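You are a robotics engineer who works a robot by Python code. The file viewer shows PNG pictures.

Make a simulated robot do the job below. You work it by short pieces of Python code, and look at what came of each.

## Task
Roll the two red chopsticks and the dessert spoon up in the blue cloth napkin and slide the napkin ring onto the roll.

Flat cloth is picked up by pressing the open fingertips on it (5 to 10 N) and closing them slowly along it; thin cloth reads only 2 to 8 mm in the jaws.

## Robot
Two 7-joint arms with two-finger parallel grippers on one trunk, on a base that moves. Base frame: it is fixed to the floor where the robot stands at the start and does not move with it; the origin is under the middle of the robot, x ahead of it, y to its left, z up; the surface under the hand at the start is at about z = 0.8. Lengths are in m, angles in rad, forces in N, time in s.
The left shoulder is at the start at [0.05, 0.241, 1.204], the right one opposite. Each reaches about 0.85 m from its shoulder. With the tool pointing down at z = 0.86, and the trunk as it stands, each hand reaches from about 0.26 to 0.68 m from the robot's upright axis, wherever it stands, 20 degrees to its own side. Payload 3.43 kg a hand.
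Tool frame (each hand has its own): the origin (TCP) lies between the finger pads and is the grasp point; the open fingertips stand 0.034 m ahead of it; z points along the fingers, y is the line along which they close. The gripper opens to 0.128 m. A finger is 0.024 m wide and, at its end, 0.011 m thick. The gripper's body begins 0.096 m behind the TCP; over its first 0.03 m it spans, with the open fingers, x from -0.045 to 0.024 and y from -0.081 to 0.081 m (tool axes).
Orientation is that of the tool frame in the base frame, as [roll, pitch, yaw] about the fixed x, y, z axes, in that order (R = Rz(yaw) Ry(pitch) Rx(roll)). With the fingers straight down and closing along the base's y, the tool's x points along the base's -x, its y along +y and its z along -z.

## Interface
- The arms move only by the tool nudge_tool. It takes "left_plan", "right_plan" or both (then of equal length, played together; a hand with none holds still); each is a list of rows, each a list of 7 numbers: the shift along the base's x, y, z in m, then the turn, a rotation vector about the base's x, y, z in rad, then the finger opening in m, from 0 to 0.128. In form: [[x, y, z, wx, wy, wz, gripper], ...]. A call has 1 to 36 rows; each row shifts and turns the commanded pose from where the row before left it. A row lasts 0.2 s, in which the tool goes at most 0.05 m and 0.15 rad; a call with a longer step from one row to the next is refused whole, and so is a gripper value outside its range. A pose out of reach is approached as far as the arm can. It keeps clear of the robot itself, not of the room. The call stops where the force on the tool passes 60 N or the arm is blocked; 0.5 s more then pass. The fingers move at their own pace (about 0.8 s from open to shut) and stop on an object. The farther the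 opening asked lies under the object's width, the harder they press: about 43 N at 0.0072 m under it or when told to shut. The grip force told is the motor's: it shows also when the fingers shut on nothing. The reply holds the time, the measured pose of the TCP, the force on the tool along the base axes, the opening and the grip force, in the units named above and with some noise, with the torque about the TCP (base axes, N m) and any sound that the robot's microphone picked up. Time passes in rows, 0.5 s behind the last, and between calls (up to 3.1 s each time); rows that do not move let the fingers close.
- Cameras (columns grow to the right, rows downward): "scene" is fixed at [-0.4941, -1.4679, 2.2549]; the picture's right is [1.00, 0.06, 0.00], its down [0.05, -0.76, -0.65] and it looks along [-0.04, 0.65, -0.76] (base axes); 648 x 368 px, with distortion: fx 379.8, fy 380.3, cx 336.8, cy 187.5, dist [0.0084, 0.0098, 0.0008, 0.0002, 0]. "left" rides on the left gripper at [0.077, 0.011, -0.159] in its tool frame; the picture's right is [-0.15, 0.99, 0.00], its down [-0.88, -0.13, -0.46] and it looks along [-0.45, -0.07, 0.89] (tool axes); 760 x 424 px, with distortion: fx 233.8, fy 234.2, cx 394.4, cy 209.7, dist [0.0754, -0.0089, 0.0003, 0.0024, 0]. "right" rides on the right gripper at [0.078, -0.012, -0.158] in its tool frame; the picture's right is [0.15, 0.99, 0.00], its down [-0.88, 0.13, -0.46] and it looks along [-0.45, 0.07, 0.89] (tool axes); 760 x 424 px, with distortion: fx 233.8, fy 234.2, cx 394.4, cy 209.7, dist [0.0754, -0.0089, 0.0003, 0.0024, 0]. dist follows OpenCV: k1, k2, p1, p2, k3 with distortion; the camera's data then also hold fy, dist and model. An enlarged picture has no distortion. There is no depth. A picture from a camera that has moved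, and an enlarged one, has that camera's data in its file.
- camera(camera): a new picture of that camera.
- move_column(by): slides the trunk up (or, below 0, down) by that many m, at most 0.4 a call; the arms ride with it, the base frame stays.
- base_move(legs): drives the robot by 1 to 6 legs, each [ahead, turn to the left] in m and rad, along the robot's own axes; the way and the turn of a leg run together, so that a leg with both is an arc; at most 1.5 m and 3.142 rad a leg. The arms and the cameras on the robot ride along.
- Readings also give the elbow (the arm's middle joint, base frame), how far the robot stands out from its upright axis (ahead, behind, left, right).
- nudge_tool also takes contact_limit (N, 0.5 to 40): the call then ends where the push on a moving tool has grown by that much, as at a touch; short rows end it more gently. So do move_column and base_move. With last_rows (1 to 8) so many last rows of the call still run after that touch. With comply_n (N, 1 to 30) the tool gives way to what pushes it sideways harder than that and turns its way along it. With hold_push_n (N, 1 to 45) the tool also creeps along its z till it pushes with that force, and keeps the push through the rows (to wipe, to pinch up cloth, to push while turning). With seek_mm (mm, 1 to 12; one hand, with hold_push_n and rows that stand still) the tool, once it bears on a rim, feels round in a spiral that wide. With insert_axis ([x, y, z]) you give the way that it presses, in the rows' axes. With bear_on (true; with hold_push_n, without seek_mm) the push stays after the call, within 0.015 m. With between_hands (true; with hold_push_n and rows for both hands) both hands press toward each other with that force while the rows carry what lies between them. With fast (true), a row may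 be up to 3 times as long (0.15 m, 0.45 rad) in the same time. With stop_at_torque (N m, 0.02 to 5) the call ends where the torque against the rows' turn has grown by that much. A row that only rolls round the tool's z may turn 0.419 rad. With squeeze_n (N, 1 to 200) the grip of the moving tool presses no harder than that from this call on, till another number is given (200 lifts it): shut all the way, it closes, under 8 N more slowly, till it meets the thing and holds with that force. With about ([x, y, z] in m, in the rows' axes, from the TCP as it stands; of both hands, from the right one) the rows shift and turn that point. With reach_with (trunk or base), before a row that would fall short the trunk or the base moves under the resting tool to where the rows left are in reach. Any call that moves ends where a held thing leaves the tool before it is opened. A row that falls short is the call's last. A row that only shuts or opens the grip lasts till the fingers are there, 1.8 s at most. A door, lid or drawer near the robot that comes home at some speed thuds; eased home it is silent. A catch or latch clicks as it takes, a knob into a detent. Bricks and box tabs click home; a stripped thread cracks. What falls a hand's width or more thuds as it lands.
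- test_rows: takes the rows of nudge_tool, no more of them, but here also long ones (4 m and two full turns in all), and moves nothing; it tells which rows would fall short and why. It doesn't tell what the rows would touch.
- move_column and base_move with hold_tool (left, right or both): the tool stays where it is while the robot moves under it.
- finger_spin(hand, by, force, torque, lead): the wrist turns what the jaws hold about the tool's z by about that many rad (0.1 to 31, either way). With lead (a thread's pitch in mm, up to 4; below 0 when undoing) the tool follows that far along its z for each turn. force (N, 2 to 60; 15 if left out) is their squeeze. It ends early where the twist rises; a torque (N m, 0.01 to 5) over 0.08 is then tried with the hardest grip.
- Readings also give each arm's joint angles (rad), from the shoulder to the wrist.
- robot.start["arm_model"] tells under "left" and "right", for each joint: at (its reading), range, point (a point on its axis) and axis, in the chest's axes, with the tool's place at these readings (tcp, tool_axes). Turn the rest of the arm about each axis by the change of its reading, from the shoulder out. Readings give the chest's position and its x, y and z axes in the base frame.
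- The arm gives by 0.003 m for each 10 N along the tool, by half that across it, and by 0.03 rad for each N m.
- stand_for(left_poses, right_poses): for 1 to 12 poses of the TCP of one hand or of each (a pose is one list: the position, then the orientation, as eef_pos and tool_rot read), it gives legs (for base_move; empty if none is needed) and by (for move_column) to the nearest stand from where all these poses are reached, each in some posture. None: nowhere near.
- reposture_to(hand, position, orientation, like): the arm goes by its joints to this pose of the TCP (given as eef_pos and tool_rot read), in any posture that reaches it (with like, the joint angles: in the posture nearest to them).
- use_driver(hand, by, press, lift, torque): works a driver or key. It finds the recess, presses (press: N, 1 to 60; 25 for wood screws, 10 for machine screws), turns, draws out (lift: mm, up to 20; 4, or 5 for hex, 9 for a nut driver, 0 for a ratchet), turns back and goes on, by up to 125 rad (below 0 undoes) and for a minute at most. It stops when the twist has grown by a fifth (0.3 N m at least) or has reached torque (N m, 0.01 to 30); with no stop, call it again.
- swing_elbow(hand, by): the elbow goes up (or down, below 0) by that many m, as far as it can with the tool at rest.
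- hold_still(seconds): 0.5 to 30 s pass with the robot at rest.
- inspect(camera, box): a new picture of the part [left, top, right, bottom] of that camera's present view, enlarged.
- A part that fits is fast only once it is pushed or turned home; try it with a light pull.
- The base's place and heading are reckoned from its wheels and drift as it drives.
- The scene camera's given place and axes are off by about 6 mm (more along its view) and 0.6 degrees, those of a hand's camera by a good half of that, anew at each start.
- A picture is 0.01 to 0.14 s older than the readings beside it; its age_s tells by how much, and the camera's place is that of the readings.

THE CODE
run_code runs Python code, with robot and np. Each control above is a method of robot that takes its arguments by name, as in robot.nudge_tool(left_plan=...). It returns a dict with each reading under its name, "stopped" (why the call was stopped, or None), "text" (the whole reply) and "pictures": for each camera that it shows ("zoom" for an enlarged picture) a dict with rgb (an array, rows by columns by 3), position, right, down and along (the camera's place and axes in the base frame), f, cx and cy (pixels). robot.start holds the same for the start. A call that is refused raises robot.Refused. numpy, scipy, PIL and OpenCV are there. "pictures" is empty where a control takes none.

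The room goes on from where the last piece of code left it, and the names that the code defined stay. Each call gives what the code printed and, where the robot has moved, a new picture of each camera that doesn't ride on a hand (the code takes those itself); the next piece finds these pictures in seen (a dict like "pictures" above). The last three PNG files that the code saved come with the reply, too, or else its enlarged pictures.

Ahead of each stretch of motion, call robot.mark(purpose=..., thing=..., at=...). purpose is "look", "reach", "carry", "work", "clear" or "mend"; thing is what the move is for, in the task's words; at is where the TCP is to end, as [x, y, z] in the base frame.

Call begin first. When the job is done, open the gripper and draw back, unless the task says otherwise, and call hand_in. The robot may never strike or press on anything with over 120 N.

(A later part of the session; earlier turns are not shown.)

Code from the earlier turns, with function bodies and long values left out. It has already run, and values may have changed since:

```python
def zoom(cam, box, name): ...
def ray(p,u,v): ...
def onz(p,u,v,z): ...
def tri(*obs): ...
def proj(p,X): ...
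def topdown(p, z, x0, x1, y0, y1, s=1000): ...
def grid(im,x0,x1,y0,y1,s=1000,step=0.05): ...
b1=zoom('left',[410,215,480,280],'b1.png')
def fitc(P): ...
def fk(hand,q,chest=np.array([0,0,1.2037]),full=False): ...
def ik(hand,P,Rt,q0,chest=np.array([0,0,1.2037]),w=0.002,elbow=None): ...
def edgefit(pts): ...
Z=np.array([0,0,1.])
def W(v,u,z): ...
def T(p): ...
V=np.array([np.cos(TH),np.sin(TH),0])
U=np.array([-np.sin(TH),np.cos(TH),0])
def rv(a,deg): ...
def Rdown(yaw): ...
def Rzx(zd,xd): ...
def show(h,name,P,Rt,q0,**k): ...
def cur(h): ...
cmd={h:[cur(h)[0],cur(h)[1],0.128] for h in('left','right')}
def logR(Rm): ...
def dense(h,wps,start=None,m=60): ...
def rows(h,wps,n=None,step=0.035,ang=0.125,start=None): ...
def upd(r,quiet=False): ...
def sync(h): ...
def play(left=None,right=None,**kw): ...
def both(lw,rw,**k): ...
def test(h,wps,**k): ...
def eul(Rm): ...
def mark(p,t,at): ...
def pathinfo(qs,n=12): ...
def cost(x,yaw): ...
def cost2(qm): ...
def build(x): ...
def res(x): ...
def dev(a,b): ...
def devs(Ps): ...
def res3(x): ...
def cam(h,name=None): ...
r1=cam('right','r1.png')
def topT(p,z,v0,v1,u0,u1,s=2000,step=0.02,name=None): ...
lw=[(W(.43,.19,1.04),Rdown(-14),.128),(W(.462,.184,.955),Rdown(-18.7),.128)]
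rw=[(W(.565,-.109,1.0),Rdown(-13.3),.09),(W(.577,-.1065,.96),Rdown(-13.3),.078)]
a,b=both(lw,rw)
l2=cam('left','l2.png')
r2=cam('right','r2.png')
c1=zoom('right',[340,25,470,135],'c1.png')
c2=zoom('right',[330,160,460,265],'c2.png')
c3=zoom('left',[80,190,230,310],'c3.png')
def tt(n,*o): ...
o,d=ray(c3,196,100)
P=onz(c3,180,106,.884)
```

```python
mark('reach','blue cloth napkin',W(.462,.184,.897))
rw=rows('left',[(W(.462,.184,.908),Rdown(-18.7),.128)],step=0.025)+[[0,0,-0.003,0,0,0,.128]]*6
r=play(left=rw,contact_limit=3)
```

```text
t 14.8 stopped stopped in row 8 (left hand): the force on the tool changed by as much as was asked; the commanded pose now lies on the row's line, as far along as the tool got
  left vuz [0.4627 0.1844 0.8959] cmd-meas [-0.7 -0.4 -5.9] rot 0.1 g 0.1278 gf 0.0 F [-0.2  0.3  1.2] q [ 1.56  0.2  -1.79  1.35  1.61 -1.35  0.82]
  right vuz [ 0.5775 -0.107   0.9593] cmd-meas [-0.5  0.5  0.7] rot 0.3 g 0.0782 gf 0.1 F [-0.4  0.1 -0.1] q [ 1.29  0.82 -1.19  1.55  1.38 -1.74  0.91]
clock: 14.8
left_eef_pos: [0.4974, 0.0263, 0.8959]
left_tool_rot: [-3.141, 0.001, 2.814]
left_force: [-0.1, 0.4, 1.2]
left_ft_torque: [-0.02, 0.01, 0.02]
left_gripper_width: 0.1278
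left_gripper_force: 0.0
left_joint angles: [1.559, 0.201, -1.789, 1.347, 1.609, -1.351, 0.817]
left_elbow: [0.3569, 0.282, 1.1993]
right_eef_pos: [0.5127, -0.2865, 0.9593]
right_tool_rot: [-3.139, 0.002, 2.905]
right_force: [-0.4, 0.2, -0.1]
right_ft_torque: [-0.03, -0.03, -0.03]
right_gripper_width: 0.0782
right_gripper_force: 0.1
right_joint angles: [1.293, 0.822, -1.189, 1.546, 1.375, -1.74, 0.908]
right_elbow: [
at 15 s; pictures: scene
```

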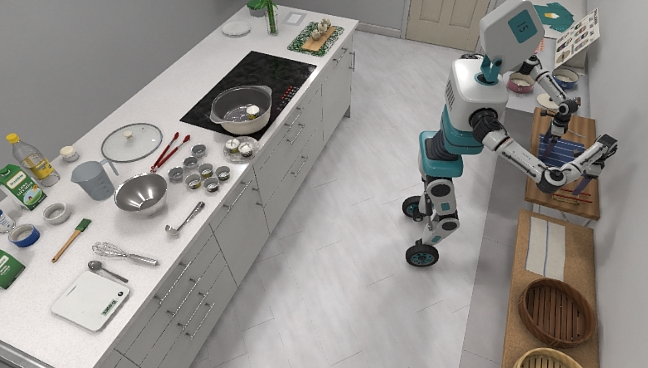

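```python
mark('work','blue cloth napkin',W(.4245,.184,.896))
rw=[[*map(float,-V*d),0,0,0,.128] for d in (0.003,0.006,0.008,0.008,0.008,0.005)]
r=play(left=rw,hold_push_n=3)
l3=cam('left','l3.png');topT(l3,0.862,.36,.6,.0,.46,name='t3.png');
```

```text
t 16.6 stopped None
  left vuz [0.4248 0.1834 0.8956] cmd-meas [-0.1  1.   0.3] rot 0.1 g 0.1278 gf 0.0 F [ 0.3 -0.4  2.2] q [ 1.57  0.29 -1.8   1.55  1.57 -1.34  0.94]
  right vuz [ 0.5775 -0.1071  0.9592] cmd-meas [-0.5  0.6  0.8] rot 0.3 g 0.0782 gf 0.2 F [0.6 0.2 0.2] q [ 1.29  0.82 -1.19  1.55  1.38 -1.74  0.91]
clock: 16.6
left_eef_pos: [0.4612, 0.0375, 0.8956]
left_tool_rot: [-3.141, 0.003, 2.814]
left_force: [0.2, -0.5, 2.2]
left_ft_torque: [0.05, -0.02, 0.0]
left_gripper_width: 0.1278
left_gripper_force: 0.0
left_joint angles: [1.567, 0.286, -1.798, 1.548, 1.571, -1.342, 0.935]
left_elbow: [0.3532, 0.311, 1.1965]
right_eef_pos: [0.5127, -0.2866, 0.9592]
right_tool_rot: [-3.141, 0.002, 2.905]
right_force: [0.6, 0.0, 0.2]
right_ft_torque: [0.02, -0.02, 0.02]
right_gripper_width: 0.0782
right_gripper_force: 0.2
right_joint angles: [1.293, 0.822, -1.189, 1.546, 1.375, -1.738, 0.908]
right_elbow: [0.26
at 17 s; pictures: scene, l3.png, t3.png
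```

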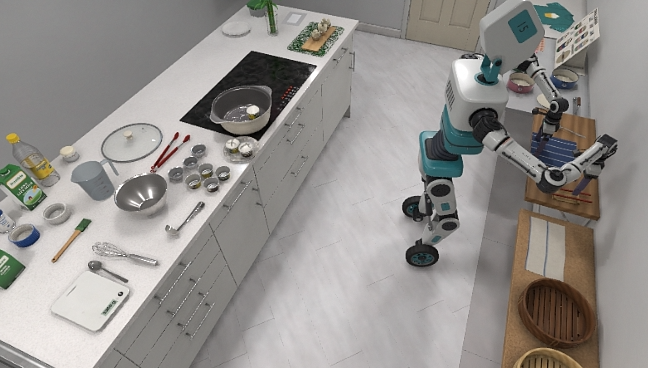

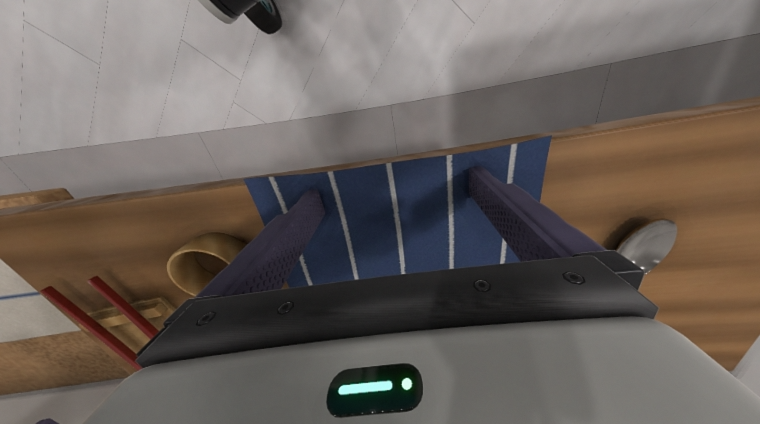

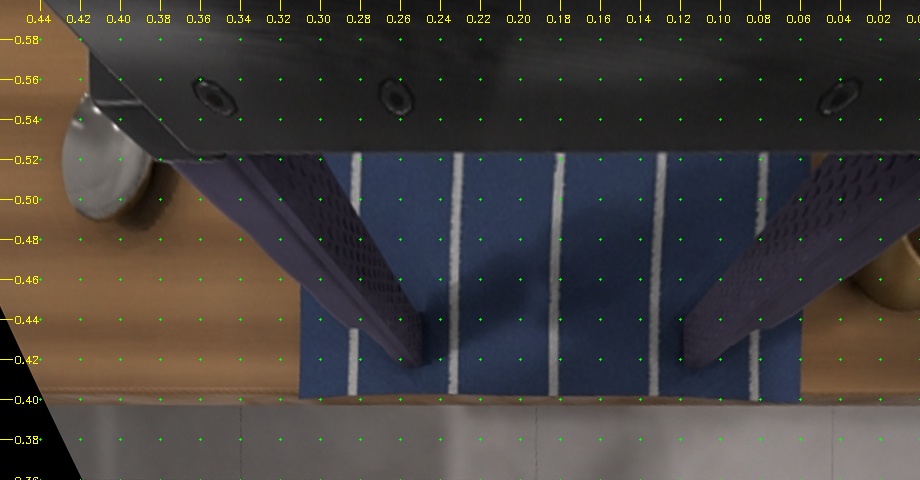

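```python
gp=W(.577,-.1065,.9065)
mark('reach','red chopsticks',gp)
lw=[(W(.428,.186,.925),Rdown(-18.7),.128),(W(.47,.30,.99),Rdown(-18.7),.08),(W(.52,.43,.99),Rdown(-18.7),.04)]
rw=[(gp,Rdown(-13.05),.07)]
a,b=both(lw,rw);print(len(a))
play(a,b)
r=play(right=[[0,0,0,0,0,0,g] for g in (.058,.05,.042,.034,.026,.019,.013,0,0)],squeeze_n=15)
r4=cam('right','r4.png');l4=cam('left','l4.png')
```

```text
9
t 19.1 stopped None
  left vuz [0.5197 0.4302 0.9871] cmd-meas [ 0.3 -0.2  2.9] rot 0.4 g 0.0402 gf 0.0 F [ 0.1  0.3 -0.2] q [ 1.66  0.37 -1.72  0.76  1.71 -1.56  0.06]
  right vuz [ 0.5774 -0.1076  0.9072] cmd-meas [-0.4  1.1 -0.7] rot 0.2 g 0.0699 gf 0.0 F [0.7 0.4 0.7] q [ 1.2   0.82 -1.22  1.53  1.32 -1.64  0.89]
t 28.3 stopped None
  left vuz [0.5195 0.4303 0.9872] cmd-meas [ 0.5 -0.3  2.8] rot 0.4 g 0.0402 gf 0.0 F [-0.7  0.7 -0.6] q [ 1.66  0.37 -1.72  0.77  1.71 -1.56  0.06]
  right vuz [ 0.5772 -0.1078  0.9074] cmd-meas [-0.2  1.3 -0.9] rot 0.2 g 0.0132 gf 11.4 F [-0.6  0.5  0.6] q [ 1.2   0.82 -1.22  1.53  1.32 -1.64  0.89]
at 30 s; pictures: scene, r4.png, l4.png
```

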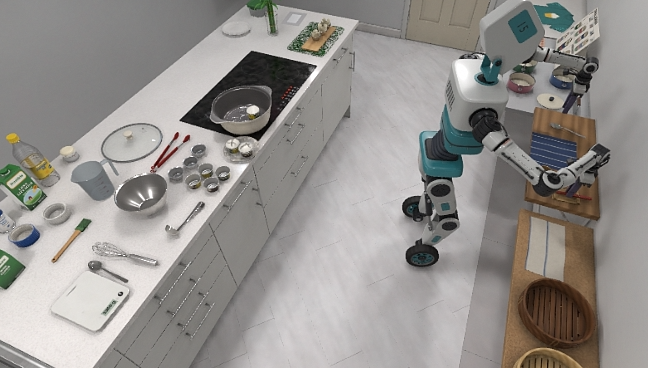

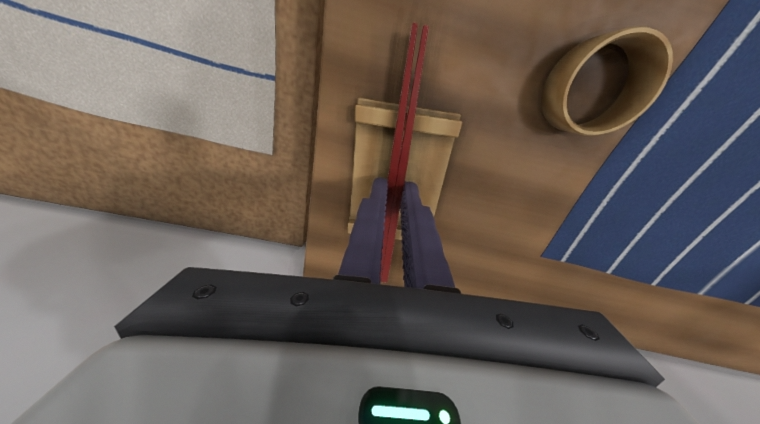

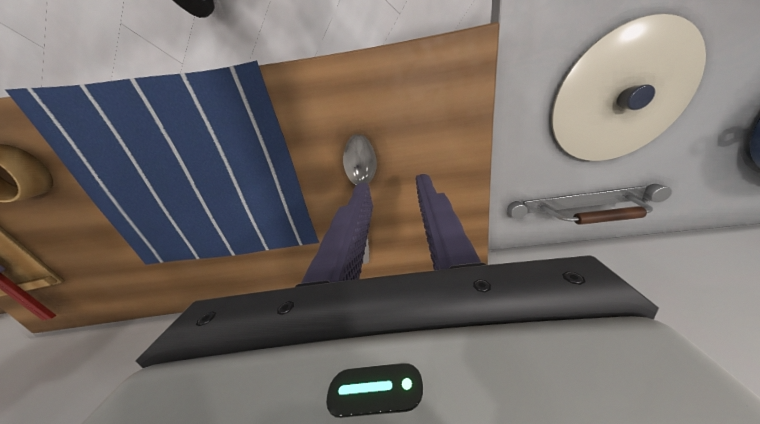

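```python
UC=0.24
mark('carry','red chopsticks',W(.478,UC,.897))
rw=rows('right',[(gp+[0,0,.03],Rdown(-13.05),0),(W(.54,-.03,.975),Rdown(35),0),(W(.50,.12,.975),Rdown(110),0),(W(.48,UC-.01,.945),Rdown(158),0),(W(.478,UC,.922),Rdown(161.3),0)],ang=0.14)
print(len(rw),robot.test_rows(right_plan=rw)['text'])
play(right=rw)
r5=cam('right','r5.png');l5=cam('left','l5.png')
d1=zoom('left',[130,20,330,270],'d1.png')
```

```text
23 every row is in reach
t 36.1 stopped None
  left vuz [0.5195 0.4302 0.9873] cmd-meas [ 0.5 -0.2  2.7] rot 0.4 g 0.0402 gf 0.0 F [-0.  -0.2  0. ] q [ 1.66  0.37 -1.72  0.76  1.71 -1.56  0.06]
  right vuz [0.4788 0.2389 0.9206] cmd-meas [-0.8  1.1  1.4] rot 0.1 g 0.0132 gf 11.9 F [-1.1  0.2  0.1] q [ 1.41 -0.18 -1.43  0.82  1.34 -1.59 -1.83]
at 38 s; pictures: scene, r5.png, l5.png, d1.png
```

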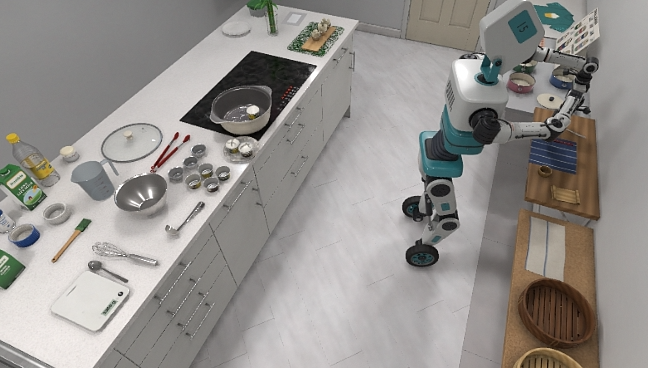

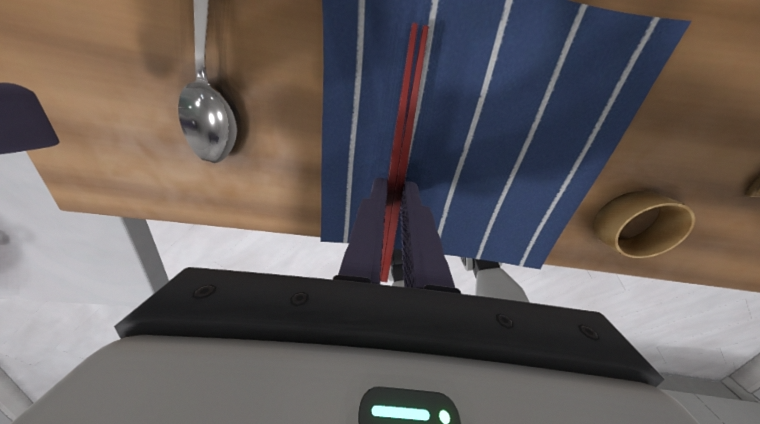

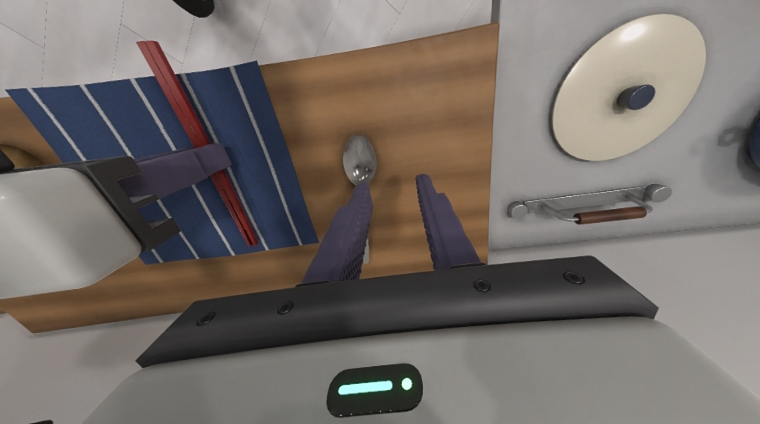

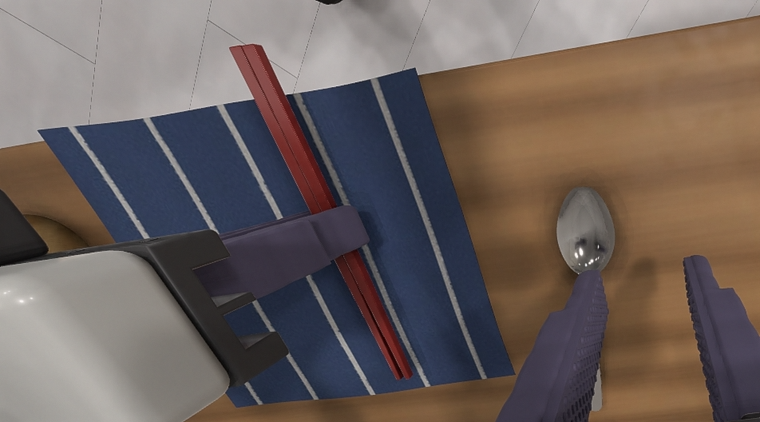

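```python
print('thick',T(onz(d1,230,47,.8955)),T(onz(d1,252,44,.8955)),'thin',T(onz(d1,395,379,.8945)),T(onz(d1,406,378,.8945)))
tt('thin tip',(d1,395,379),(r5,424,27))
print('nap',T(onz(d1,416,68,.862)),T(onz(d1,514,374,.862)),T(onz(d1,38,130,.862)),T(onz(d1,237,406,.862)))
print('table edge',T(onz(d1,420,74,.861)),T(onz(d1,755,17,.861)))
print('spoon end',T(onz(d1,597,410,.866)),'tip',T(onz(d1,583,186,.88)))
d2=zoom('right',[130,0,290,175],'d2.png')
d3=zoom('scene',[540,108,600,145],'d3.png')
```

```text
thick [0.3829 0.2349 0.8955] [0.3833 0.2469 0.8955] thin [0.5924 0.2312 0.8945] [0.5928 0.2396 0.8945]
thin tip [0.5889 0.236  0.9003] [0.0001, 0.0001]
nap [0.4007 0.3104 0.862 ] [0.6215 0.3044 0.862 ] [0.3978 0.0608 0.862 ] [0.6187 0.0554 0.862 ]
table edge [0.4038 0.311  0.861 ] [0.405  0.5108 0.861 ]
spoon end [0.6658 0.3666 0.866 ] tip [0.479  0.3972 0.88  ]
at 41 s; pictures: d2.png, d3.png
```

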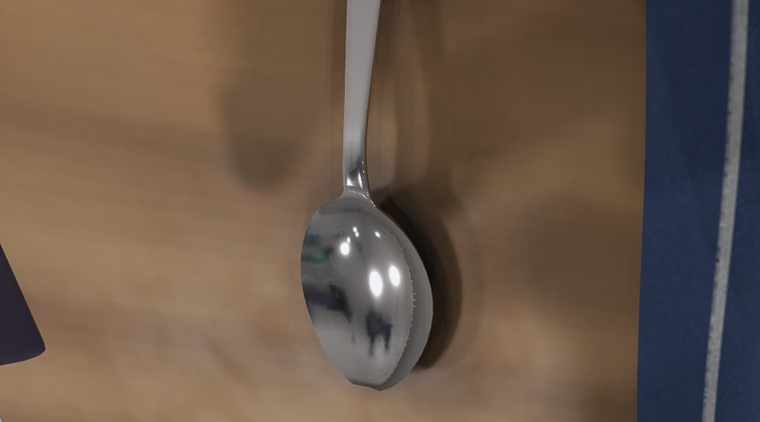

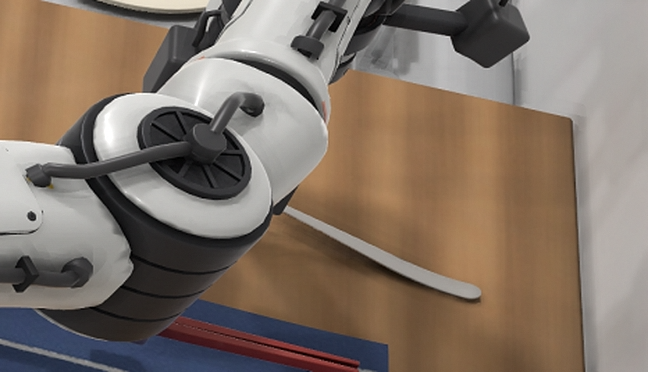

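```python
UC=0.230
pl=W(.477,UC+.001,.8985)
mark('carry','red chopsticks',pl)
rw=rows('right',[(W(.477,UC+.002,.908),Rdown(161.3),0),(pl,Rdown(161.3),0)],step=0.008)
play(right=rw)
mark('clear','red chopsticks',W(.52,.03,.99))
rw=[[0,0,0,0,0,0,.03]]
play(right=rw)
```

```text
t 43.1 stopped None
  left vuz [0.5196 0.4303 0.9869] cmd-meas [ 0.4 -0.3  3.1] rot 0.4 g 0.0402 gf 0.0 F [-0.4 -0.7  0. ] q [ 1.66  0.37 -1.72  0.77  1.71 -1.55  0.06]
  right vuz [0.4774 0.229  0.8986] cmd-meas [-0.4  2.  -0.1] rot 0.2 g 0.0132 gf 11.8 F [-0.9 -0.3  0.1] q [ 1.38 -0.14 -1.47  0.87  1.34 -1.54 -1.8 ]
t 44.2 stopped None
  left vuz [0.5196 0.4303 0.9872] cmd-meas [ 0.4 -0.3  2.8] rot 0.4 g 0.0402 gf 0.0 F [0.2 0.3 0.4] q [ 1.66  0.37 -1.72  0.77  1.71 -1.55  0.06]
  right vuz [0.4774 0.2289 0.8988] cmd-meas [-0.4  2.1 -0.3] rot 0.2 g 0.0296 gf 0.0 F [ 0.4 -0.3 -0.3] q [ 1.38 -0.14 -1.47  0.87  1.34 -1.54 -1.8 ]
at 44 s; pictures: scene
```

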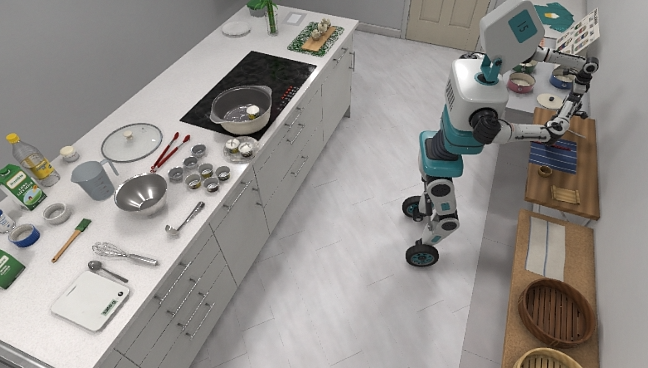

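```python
mark('reach','blue cloth napkin',W(.505,.287,.896))
rw=[(W(.477,.228,.93),Rdown(161.3),.032),(W(.48,.15,.985),Rdown(161.3),.05),(W(.485,.03,.995),Rdown(161.3),.08),(W(.485,-.06,.99),Rdown(161.3),.09)]
lw=[(W(.515,.41,.985),Rdown(-18.7),.036),(W(.508,.33,.965),Rdown(-18),.032),(W(.505,.288,.925),Rdown(-17.3),.030)]
a,b=both(lw,rw);print(len(a))
play(a,b)
l6=cam('left','l6.png');r6=cam('right','r6.png');topT(l6,0.863,.36,.66,.1,.42,name='t6.png');
```

```text
10
t 46.8 stopped None
  left vuz [0.504  0.2867 0.9237] cmd-meas [1.  1.3 1.3] rot 0.2 g 0.0304 gf 0.1 F [0.1 0.1 0.6] q [ 1.58  0.3  -1.74  1.12  1.65 -1.42  0.52]
  right vuz [ 0.4853 -0.0624  0.9897] cmd-meas [-0.3  2.4  0.3] rot 0.3 g 0.0896 gf 0.1 F [-1.  -0.1  0.4] q [ 1.4   0.83 -1.28  1.89  1.51 -1.75 -1.78]
at 47 s; pictures: scene, l6.png, r6.png, t6.png
```

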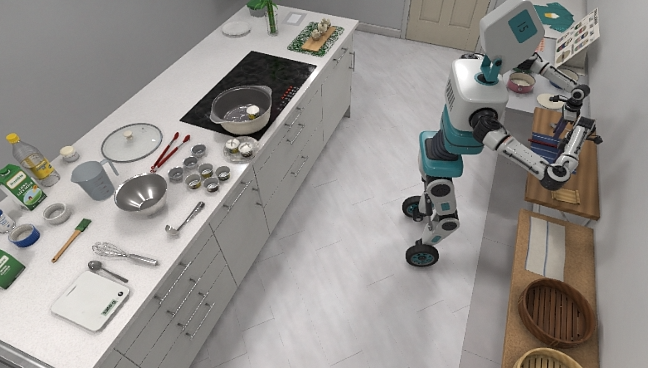

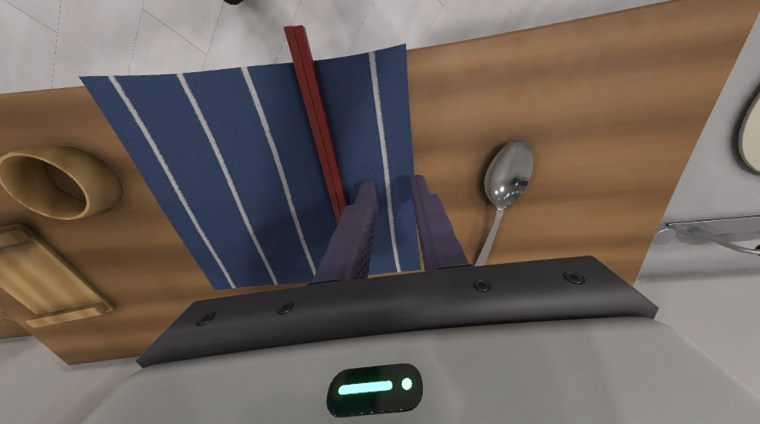

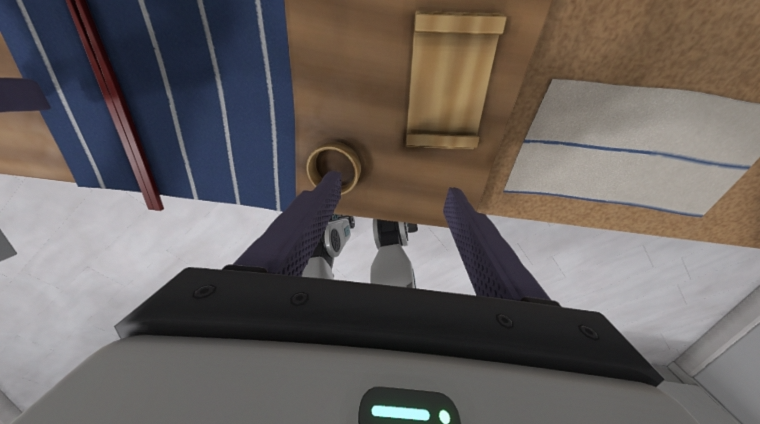

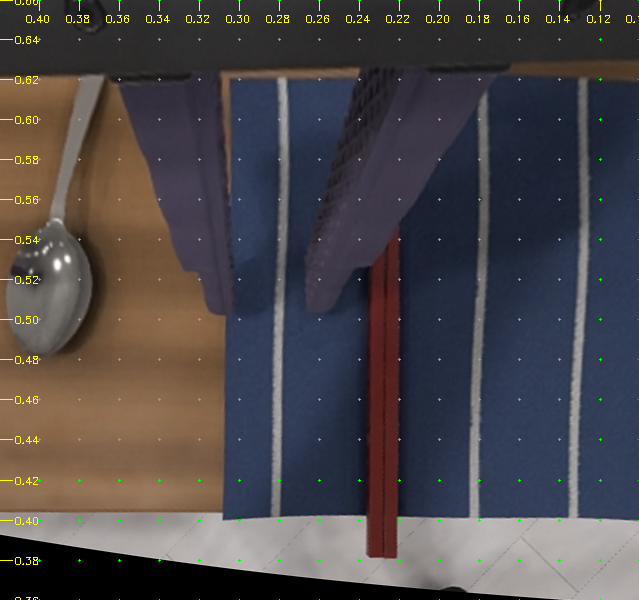

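```python
mark('work','blue cloth napkin',W(.505,.270,.896))
rw=rows('left',[(W(.505,.2845,.903),Rdown(-17.3),.030)],step=0.012)+[[0,0,-0.002,0,0,0,.03]]*5
r=play(left=rw,contact_limit=3)
gs=[.03,.03,.026,.022,.018,.014,.010,.006,.002,0,0]
rw=[[*map(float,-U*(0.0017 if 2<=i<=8 else 0)),0,0,0,g] for i,g in enumerate(gs)]
r=play(left=rw,hold_push_n=6,squeeze_n=30)
l7=cam('left','l7.png');e1=zoom('left',[300,20,480,280],'e1.png');e2=zoom('right',[0,0,220,230],'e2.png')
```

```text
t 49.4 stopped stopped in row 7 (left hand): the force on the tool changed by as much as was asked; the commanded pose now lies on the row's line, as far along as the tool got
  left vuz [0.5048 0.2839 0.8952] cmd-meas [ 0.2  0.6 -2.2] rot 0.2 g 0.0304 gf 0.0 F [-0.3 -0.2  0.7] q [ 1.52  0.28 -1.75  1.09  1.62 -1.38  0.52]
  right vuz [ 0.4853 -0.0624  0.9898] cmd-meas [-0.3  2.4  0.2] rot 0.3 g 0.0896 gf 0.0 F [ 0.1  0.3 -0.9] q [ 1.4   0.83 -1.28  1.89  1.51 -1.76 -1.78]
clock: 49.4
left_eef_pos: [0.5692, 0.1071, 0.8952]
left_tool_rot: [3.14, -0.002, 2.842]
left_force: [-0.3, -0.1, 0.7]
left_ft_torque: [0.02, 0.03, -0.01]
left_gripper_width: 0.0304
left_gripper_force: 0.0
left_joint angles: [1.525, 0.279, -1.749, 1.094, 1.618, -1.384, 0.515]
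left_elbow: [0.3538, 0.3087, 1.1871]
right_eef_pos: [0.4397, -0.2147, 0.9898]
right_tool_rot: [-3.141, -0.003, -0.33]
right_force: [0.2, 0.2, -0.9]
right_ft_torque: [0.02, 0.0, 0.0]
right_gripper_width: 0.0896
right_gripper_force: 0.0
right_joint angles: [1.4, 0.831, -1.285, 1.888, 1.508, -1.756, -1.775]
right_elbow: [0.27
t 52.0 stopped None
  left vuz [0.506  0.2738 0.895 ] cmd-meas [-1.2 -1.8  0.2] rot 0.1 g 0.0015 gf 26.4 F [-0.7  2.   4.8] q [ 1.52  0.26 -1.74  1.09  1.61 -1.39  0.53]
  right vuz [ 0.485  -0.0624  0.99  ] cmd-meas [-0.   2.4  0. ] rot 0.3 g 0.0896 gf 0.0 F [ 0.2 -0.9 -1. ] q [ 1.4   0.83 -1.28  1.89  1.51 -1.76 -1.78]
clock: 52.0
left_eef_pos: [0.5671, 0.0971, 0.895]
left_tool_rot: [3.14, -0.002, 2.844]
left_force: [0.0, 2.1, 4.8]
left_mean force: [0.16, 1.59, 5.65]
left_ft_torque: [0.06, -0.02, 0.01]
left_gripper_width: 0.0015
left_gripper_force: 26.4
left_joint angles: [1.52, 0.257, -1.74, 1.087, 1.613, -1.389, 0.534]
left_elbow: [0.3524, 0.2999, 1.1858]
right_eef_pos: [0.4394, -0.2146, 0.99]
right_tool_rot: [-3.141, -0.003, -0.33]
right_force: [-0.1, -0.9, -1.0]
right_mean force: [-0.13, -0.06, 0.15]
right_ft_torque: [0.0, -0.01, 0.05]
right_gripper_width: 0.0896
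right_gripper_force: 0.0
right_joint angl
at 52 s; pictures: scene, l7.png, e1.png, e2.png
```

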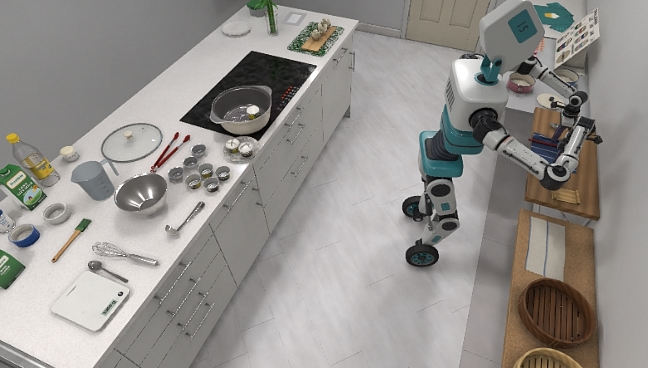

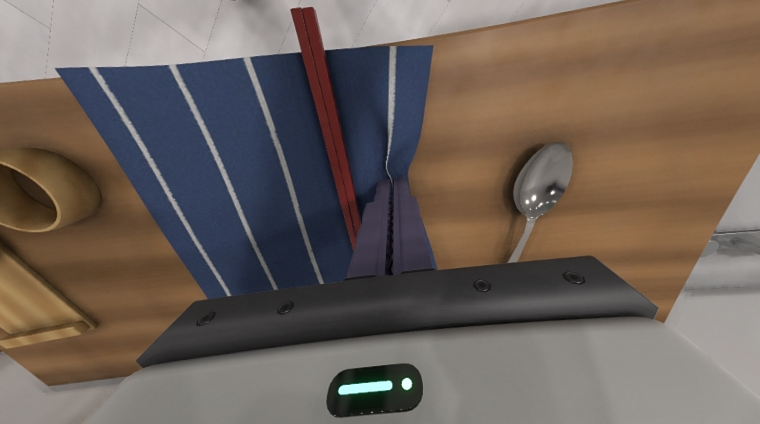

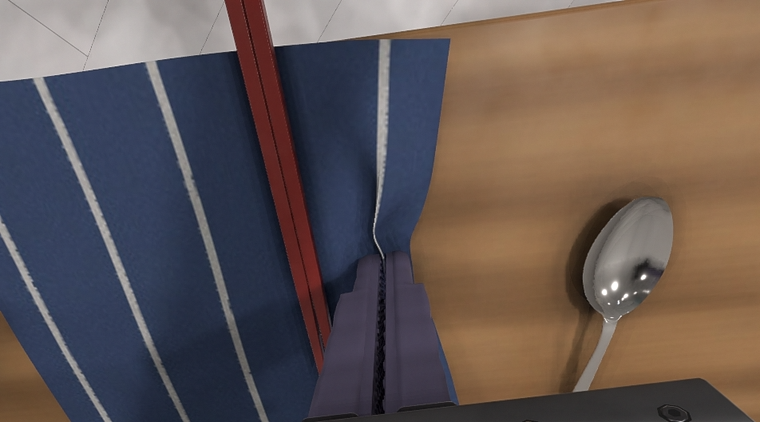

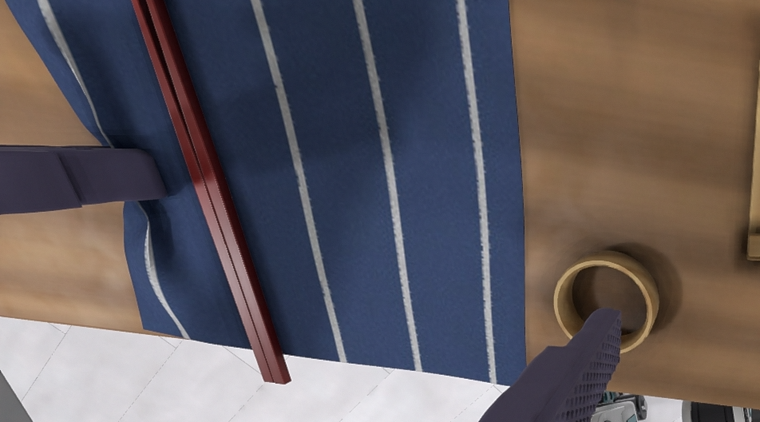

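```python
def tipL(u,z,al,v=.506,g=0,yaw=-17.3):
    Rm=rv(V,al)@Rdown(yaw);return (W(v,u,z)-0.034*Rm[:,2],Rm,g)
mark('work','blue cloth napkin',tipL(.205,.873,28)[0])
rw=rows('left',[tipL(.270,.875,2),tipL(.260,.890,7),tipL(.246,.898,12),tipL(.232,.900,17)],step=0.010)
play(left=rw)
e1=zoom('left',[270,0,480,280],'e1.png');e2=zoom('right',[0,0,220,230],'e2.png');e3=zoom('scene',[525,115,600,180],'e3.png')
```

```text
t 54.1 stopped None
  left vuz [0.5039 0.2223 0.9301] cmd-meas [ 2.1 -0.2  2.4] rot 0.3 g 0.0015 gf 26.3 F [0.1 0.8 0.4] q [ 1.61  0.01 -1.82  1.08  1.5  -1.57  0.76]
  right vuz [ 0.4853 -0.0622  0.9899] cmd-meas [-0.3  2.2  0.1] rot 0.3 g 0.0896 gf 0.0 F [0.2 0.5 0.1] q [ 1.4   0.83 -1.28  1.89  1.51 -1.76 -1.78]
at 54 s; pictures: scene, e1.png, e2.png, e3.png
```

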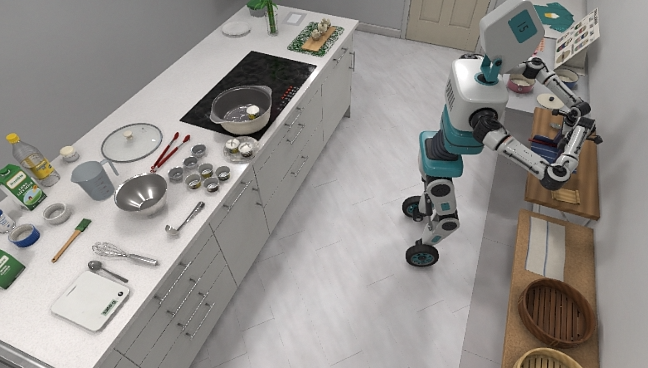

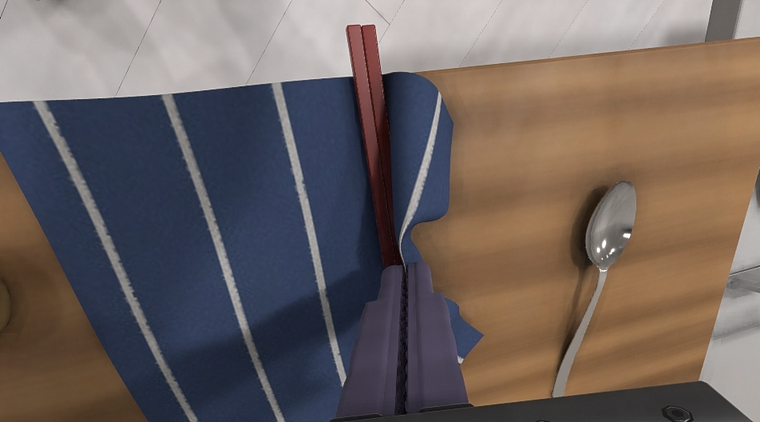

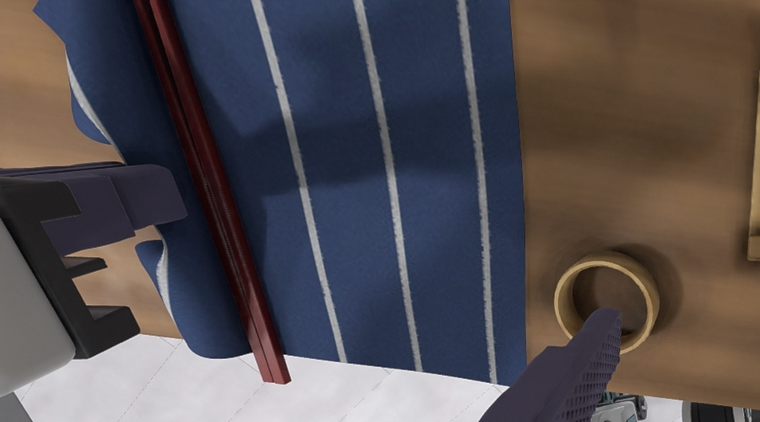

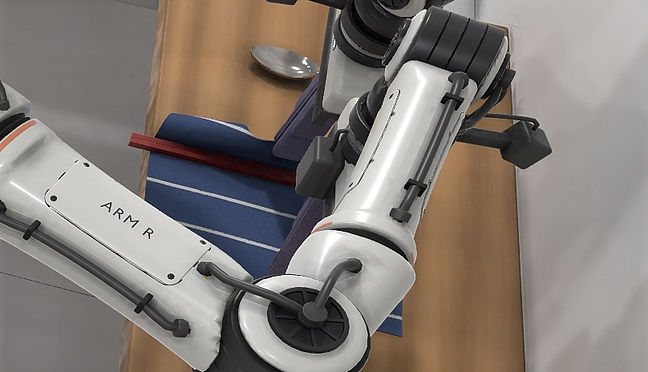

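```python
rw=rows('left',[tipL(.216,.895,23),tipL(.203,.885,28),tipL(.197,.876,30)],step=0.010)
play(left=rw)
def look3():
    global e1,e2,e3
    e1=zoom('left',[270,0,480,280],'e1.png');e2=zoom('right',[0,0,220,230],'e2.png');e3=zoom('scene',[525,115,600,180],'e3.png')
look3()
```

```text
t 55.7 stopped None
  left vuz [0.503  0.1792 0.902 ] cmd-meas [3.  0.8 3.4] rot 0.3 g 0.0015 gf 26.7 F [ 1.4 -0.3  0.5] q [ 1.54 -0.26 -1.93  0.85  1.41 -1.66  0.83]
  right vuz [ 0.4854 -0.0622  0.9898] cmd-meas [-0.4  2.2  0.2] rot 0.3 g 0.0896 gf 0.1 F [-0.3 -0.  -0.6] q [ 1.4   0.83 -1.28  1.89  1.51 -1.76 -1.78]
at 56 s; pictures: scene, e1.png, e2.png, e3.png
```

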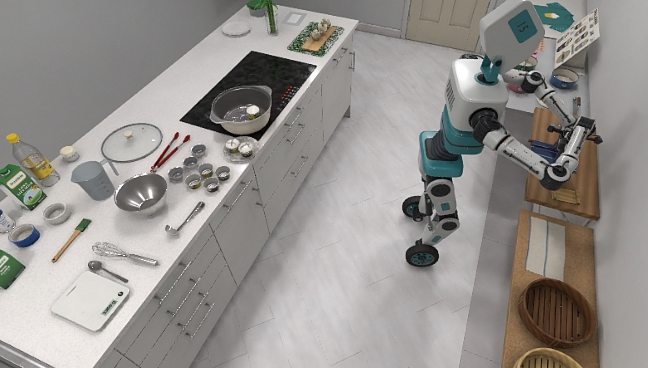

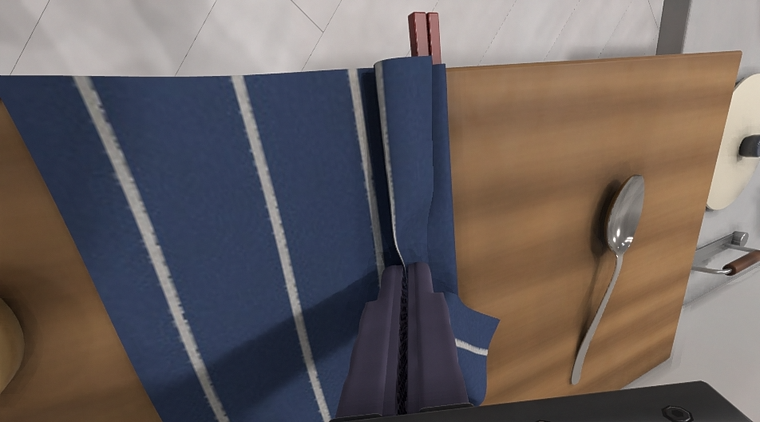

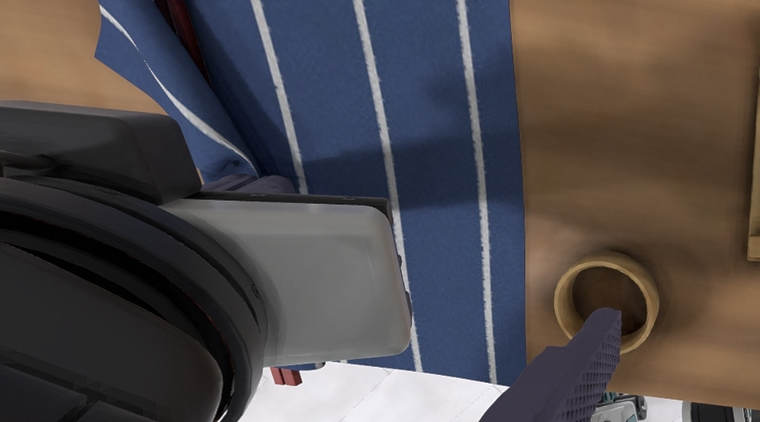

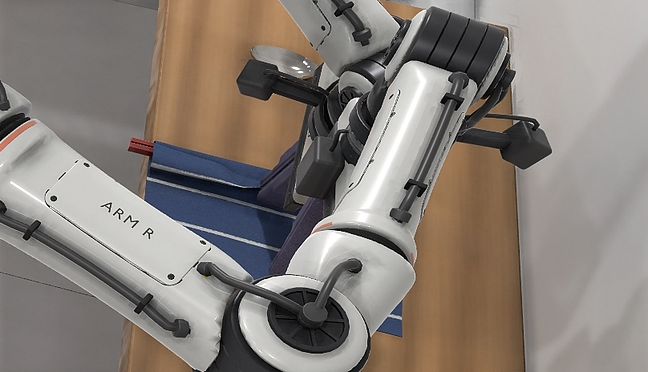

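```python
f1=zoom('left',[370,180,460,275],'f1.png');f2=zoom('right',[20,0,150,110],'f2.png');l8=cam('left');r8=cam('right','r8.png')
print(T(onz(e1,499,320,.863)),T(onz(e1,451,292,.868)),T(onz(e1,445,66,.865)),T(onz(e1,378,62,.88)),T(onz(e1,420,13,.869)))
```

```text
[0.5629 0.2712 0.863 ] [0.524  0.2273 0.868 ] [0.4036 0.2357 0.865 ] [0.4027 0.1913 0.88  ] [0.3836 0.221  0.869 ]
at 56 s; pictures: f1.png, f2.png, r8.png
```

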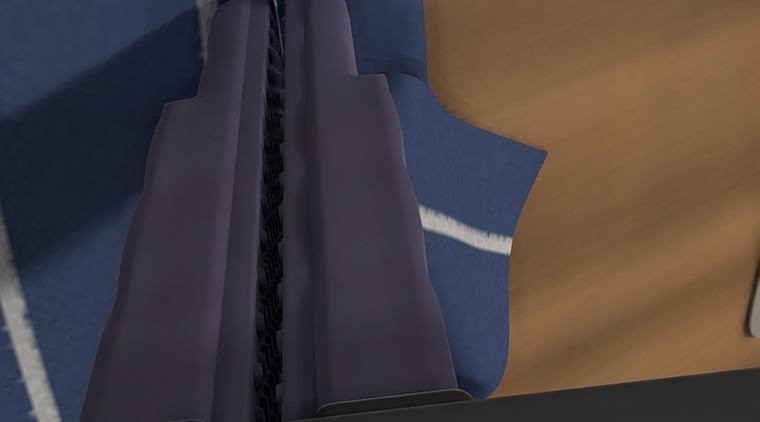

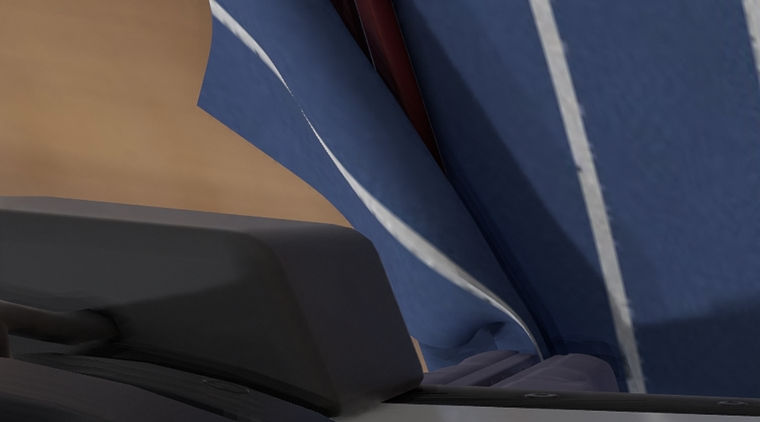

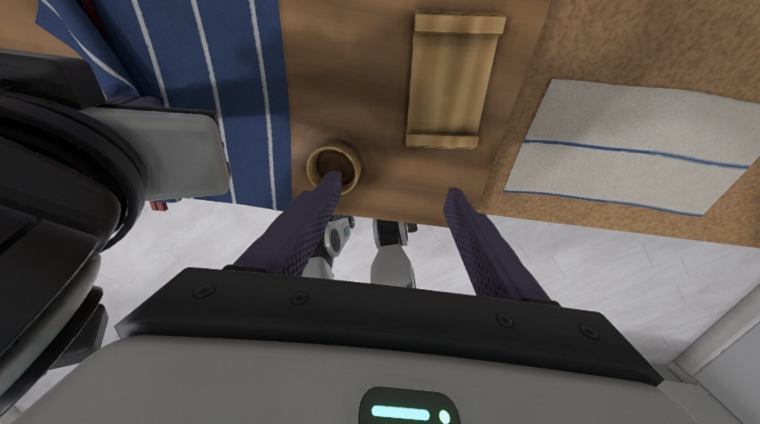

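```python
mark('clear','blue cloth napkin',W(.56,.27,.95))
play(left=[[0,0,0,0,0,0,.014]])
P,Rm,g=cmd['left']
rw=rows('left',[(P-Rm[:,2]*0.028,Rm,.016),(W(.525,.205,.955),rv(V,15)@Rdown(-17.3),.016),(W(.565,.275,.95),Rdown(-18.7),.016)],step=0.025)
play(left=rw)
l9=cam('left');topT(l9,0.868,.38,.66,.12,.44,name='t9.png');e2=zoom('right',[0,0,220,230],'e2.png');e3=zoom('scene',[525,115,600,180],'e3.png')
```

```text
t 56.5 stopped None
  left vuz [0.5055 0.1783 0.9028] cmd-meas [0.5 1.7 2.6] rot 0.5 g 0.0138 gf 0.0 F [-0.1 -0.6 -1.3] q [ 1.53 -0.26 -1.92  0.84  1.41 -1.66  0.81]
  right vuz [ 0.4853 -0.0624  0.9898] cmd-meas [-0.3  2.4  0.2] rot 0.3 g 0.0896 gf 0.0 F [-0.2 -0.5 -0.1] q [ 1.4   0.83 -1.28  1.89  1.51 -1.76 -1.78]
t 58.7 stopped None
  left vuz [0.5634 0.2726 0.948 ] cmd-meas [1.6 2.4 2. ] rot 0.5 g 0.0157 gf 0.1 F [-0.1 -0.3 -0.7] q [ 1.56  0.   -1.65  0.57  1.63 -1.52  0.24]
  right vuz [ 0.4854 -0.0626  0.9898] cmd-meas [-0.4  2.6  0.2] rot 0.3 g 0.0896 gf 0.0 F [ 0.4 -0.3  0.4] q [ 1.4   0.83 -1.28  1.89  1.51 -1.76 -1.78]
at 59 s; pictures: scene, t9.png, e2.png, e3.png
```

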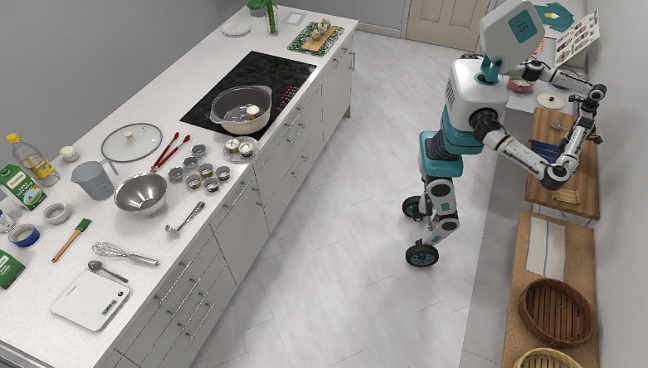

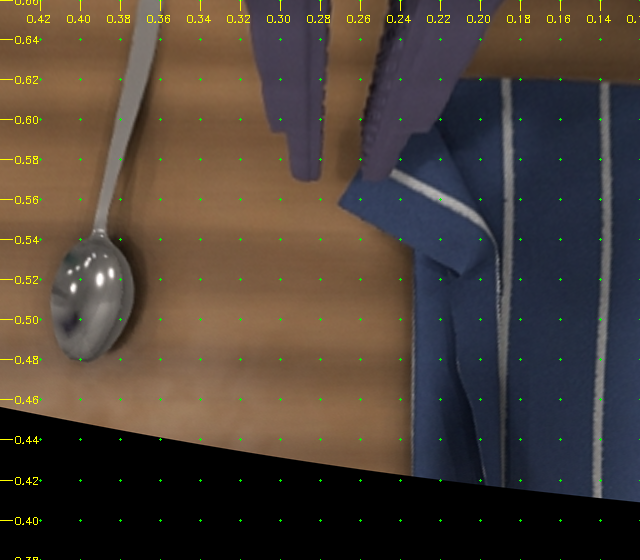

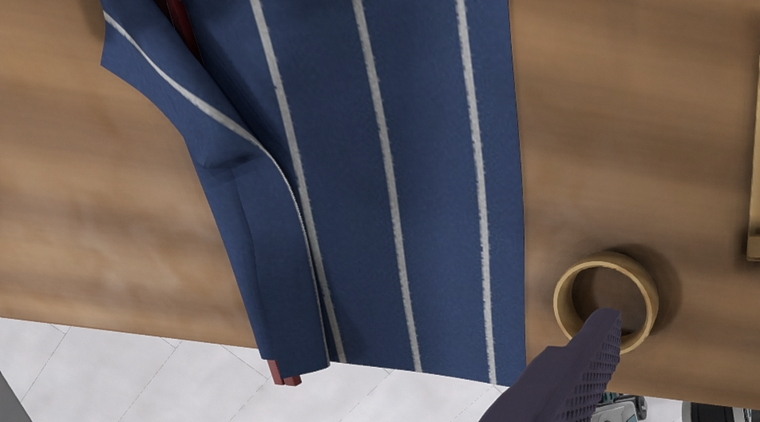

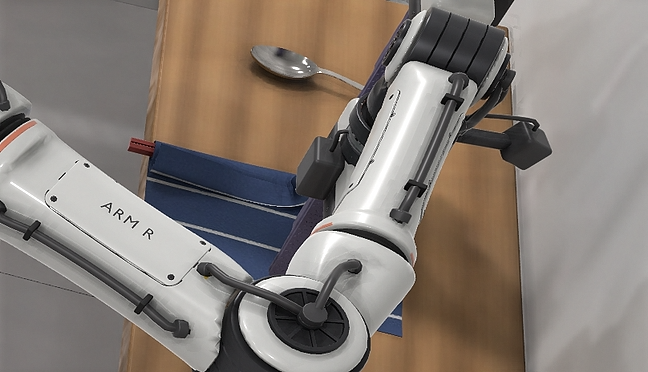

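```python
g1=zoom('left',[440,10,620,280],'g1.png')
print({k:v for k,v in g1.items() if k in('f','cx','cy')})
g2=zoom('left',[300,0,420,200],'g2.png')
```

```text
{'f': 379.5, 'cx': 173.1, 'cy': 308.7}
at 59 s; pictures: g1.png, g2.png
```

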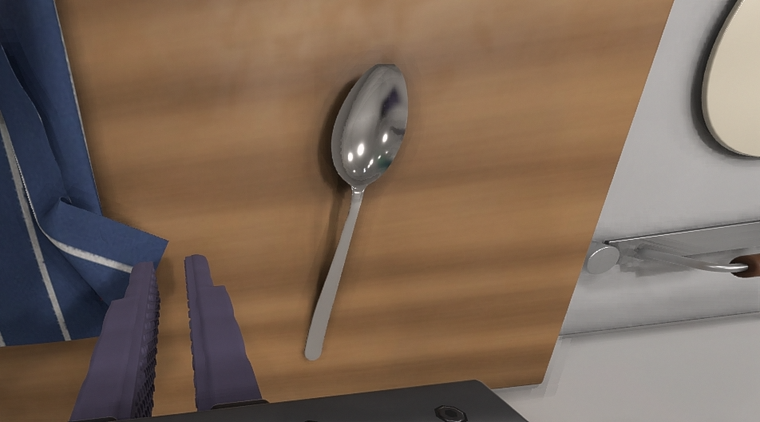

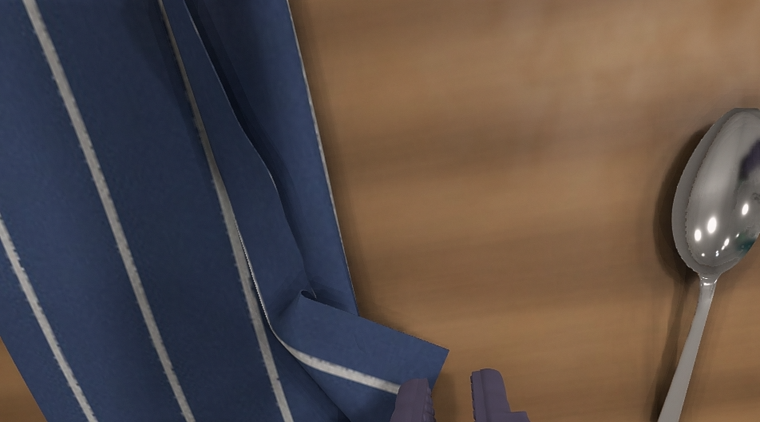

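```python
st_tip=tt('tip',(g1,386,65),(d1,583,186))
st_neck=tt('neck',(g1,358,189),(d2,356,195))
tt('neck2',(g1,358,189),(b1,372,213))
for zz in(.864,.867): print('end',T(onz(g1,312,359,zz)))
for zz in(.876,.88): print('neck',T(onz(g1,358,189,zz)),'tip',T(onz(g1,386,65,zz)),'mid',T(onz(g1,349,225,zz)))
print('w',np.linalg.norm(onz(g1,306,345,.865)-onz(g1,323,347,.865)))
print('chop end',T(onz(e2,278,385,.866)),T(onz(e2,297,386,.866)),'crease',T(onz(g2,290,0,.866)),T(onz(g2,356,312,.866)))
```

```text
tip [0.4801 0.3967 0.8762] [0.0006, 0.0006]
neck [0.5385 0.382  0.8862] [0.0006, 0.0006]
neck2 [0.5389 0.3831 0.8874] [0.001, 0.001]
end [0.6673 0.3661 0.864 ]
end [0.6651 0.3651 0.867 ]
neck [0.5413 0.387  0.876 ] tip [0.4806 0.3969 0.876 ] mid [0.5622 0.383  0.876 ]
neck [0.5404 0.3852 0.88  ] tip [0.4807 0.395  0.88  ] mid [0.5609 0.3813 0.88  ]
w 0.013118818154661304
chop end [0.3745 0.2335 0.866 ] [0.3756 0.2207 0.866 ] crease [0.4212 0.2345 0.866 ] [0.5347 0.232  0.866 ]
at 59 s; pictures: none, as the robot has not moved
```

```python
def tipP(Pt,Rm): return Pt-0.034*Rm[:,2]
Rs=rv(Z,-28)@rv([0,1,0],-8)@Rdown(0)
print(Rs[:,2])
Pt=W(.567,.381,.869);gs_=tipP(Pt,Rs)
mark('reach','dessert spoon',gs_)
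wp=[(gs_+[0,0,.045]-U*.03,Rs,.03),(gs_+[0,0,.022],Rs,.034),(gs_,Rs,.034)]
rw=rows('left',wp,step=0.025)
print(robot.test_rows(left_plan=rw)['text'])
play(left=rw)
g3=zoom('left',[330,60,470,280],'g3.png')
```

```text
[ 0.1229 -0.0653 -0.9903]
every row is in reach
t 60.7 stopped None
  left vuz [0.5625 0.382  0.9115] cmd-meas [-0.2 -0.3 -8.8] rot 1.0 g 0.0338 gf 0.9 F [-3.3  1.1 23. ] q [ 1.5   0.3  -1.65  0.78  1.58 -1.31 -0.01]
  right vuz [ 0.4819 -0.0622  0.9913] cmd-meas [ 3.1  2.2 -1.3] rot 0.3 g 0.0896 gf 0.1 F [-0.1  0.3 -0.4] q [ 1.4   0.83 -1.28  1.89  1.51 -1.76 -1.78]
at 61 s; pictures: scene, g3.png
```

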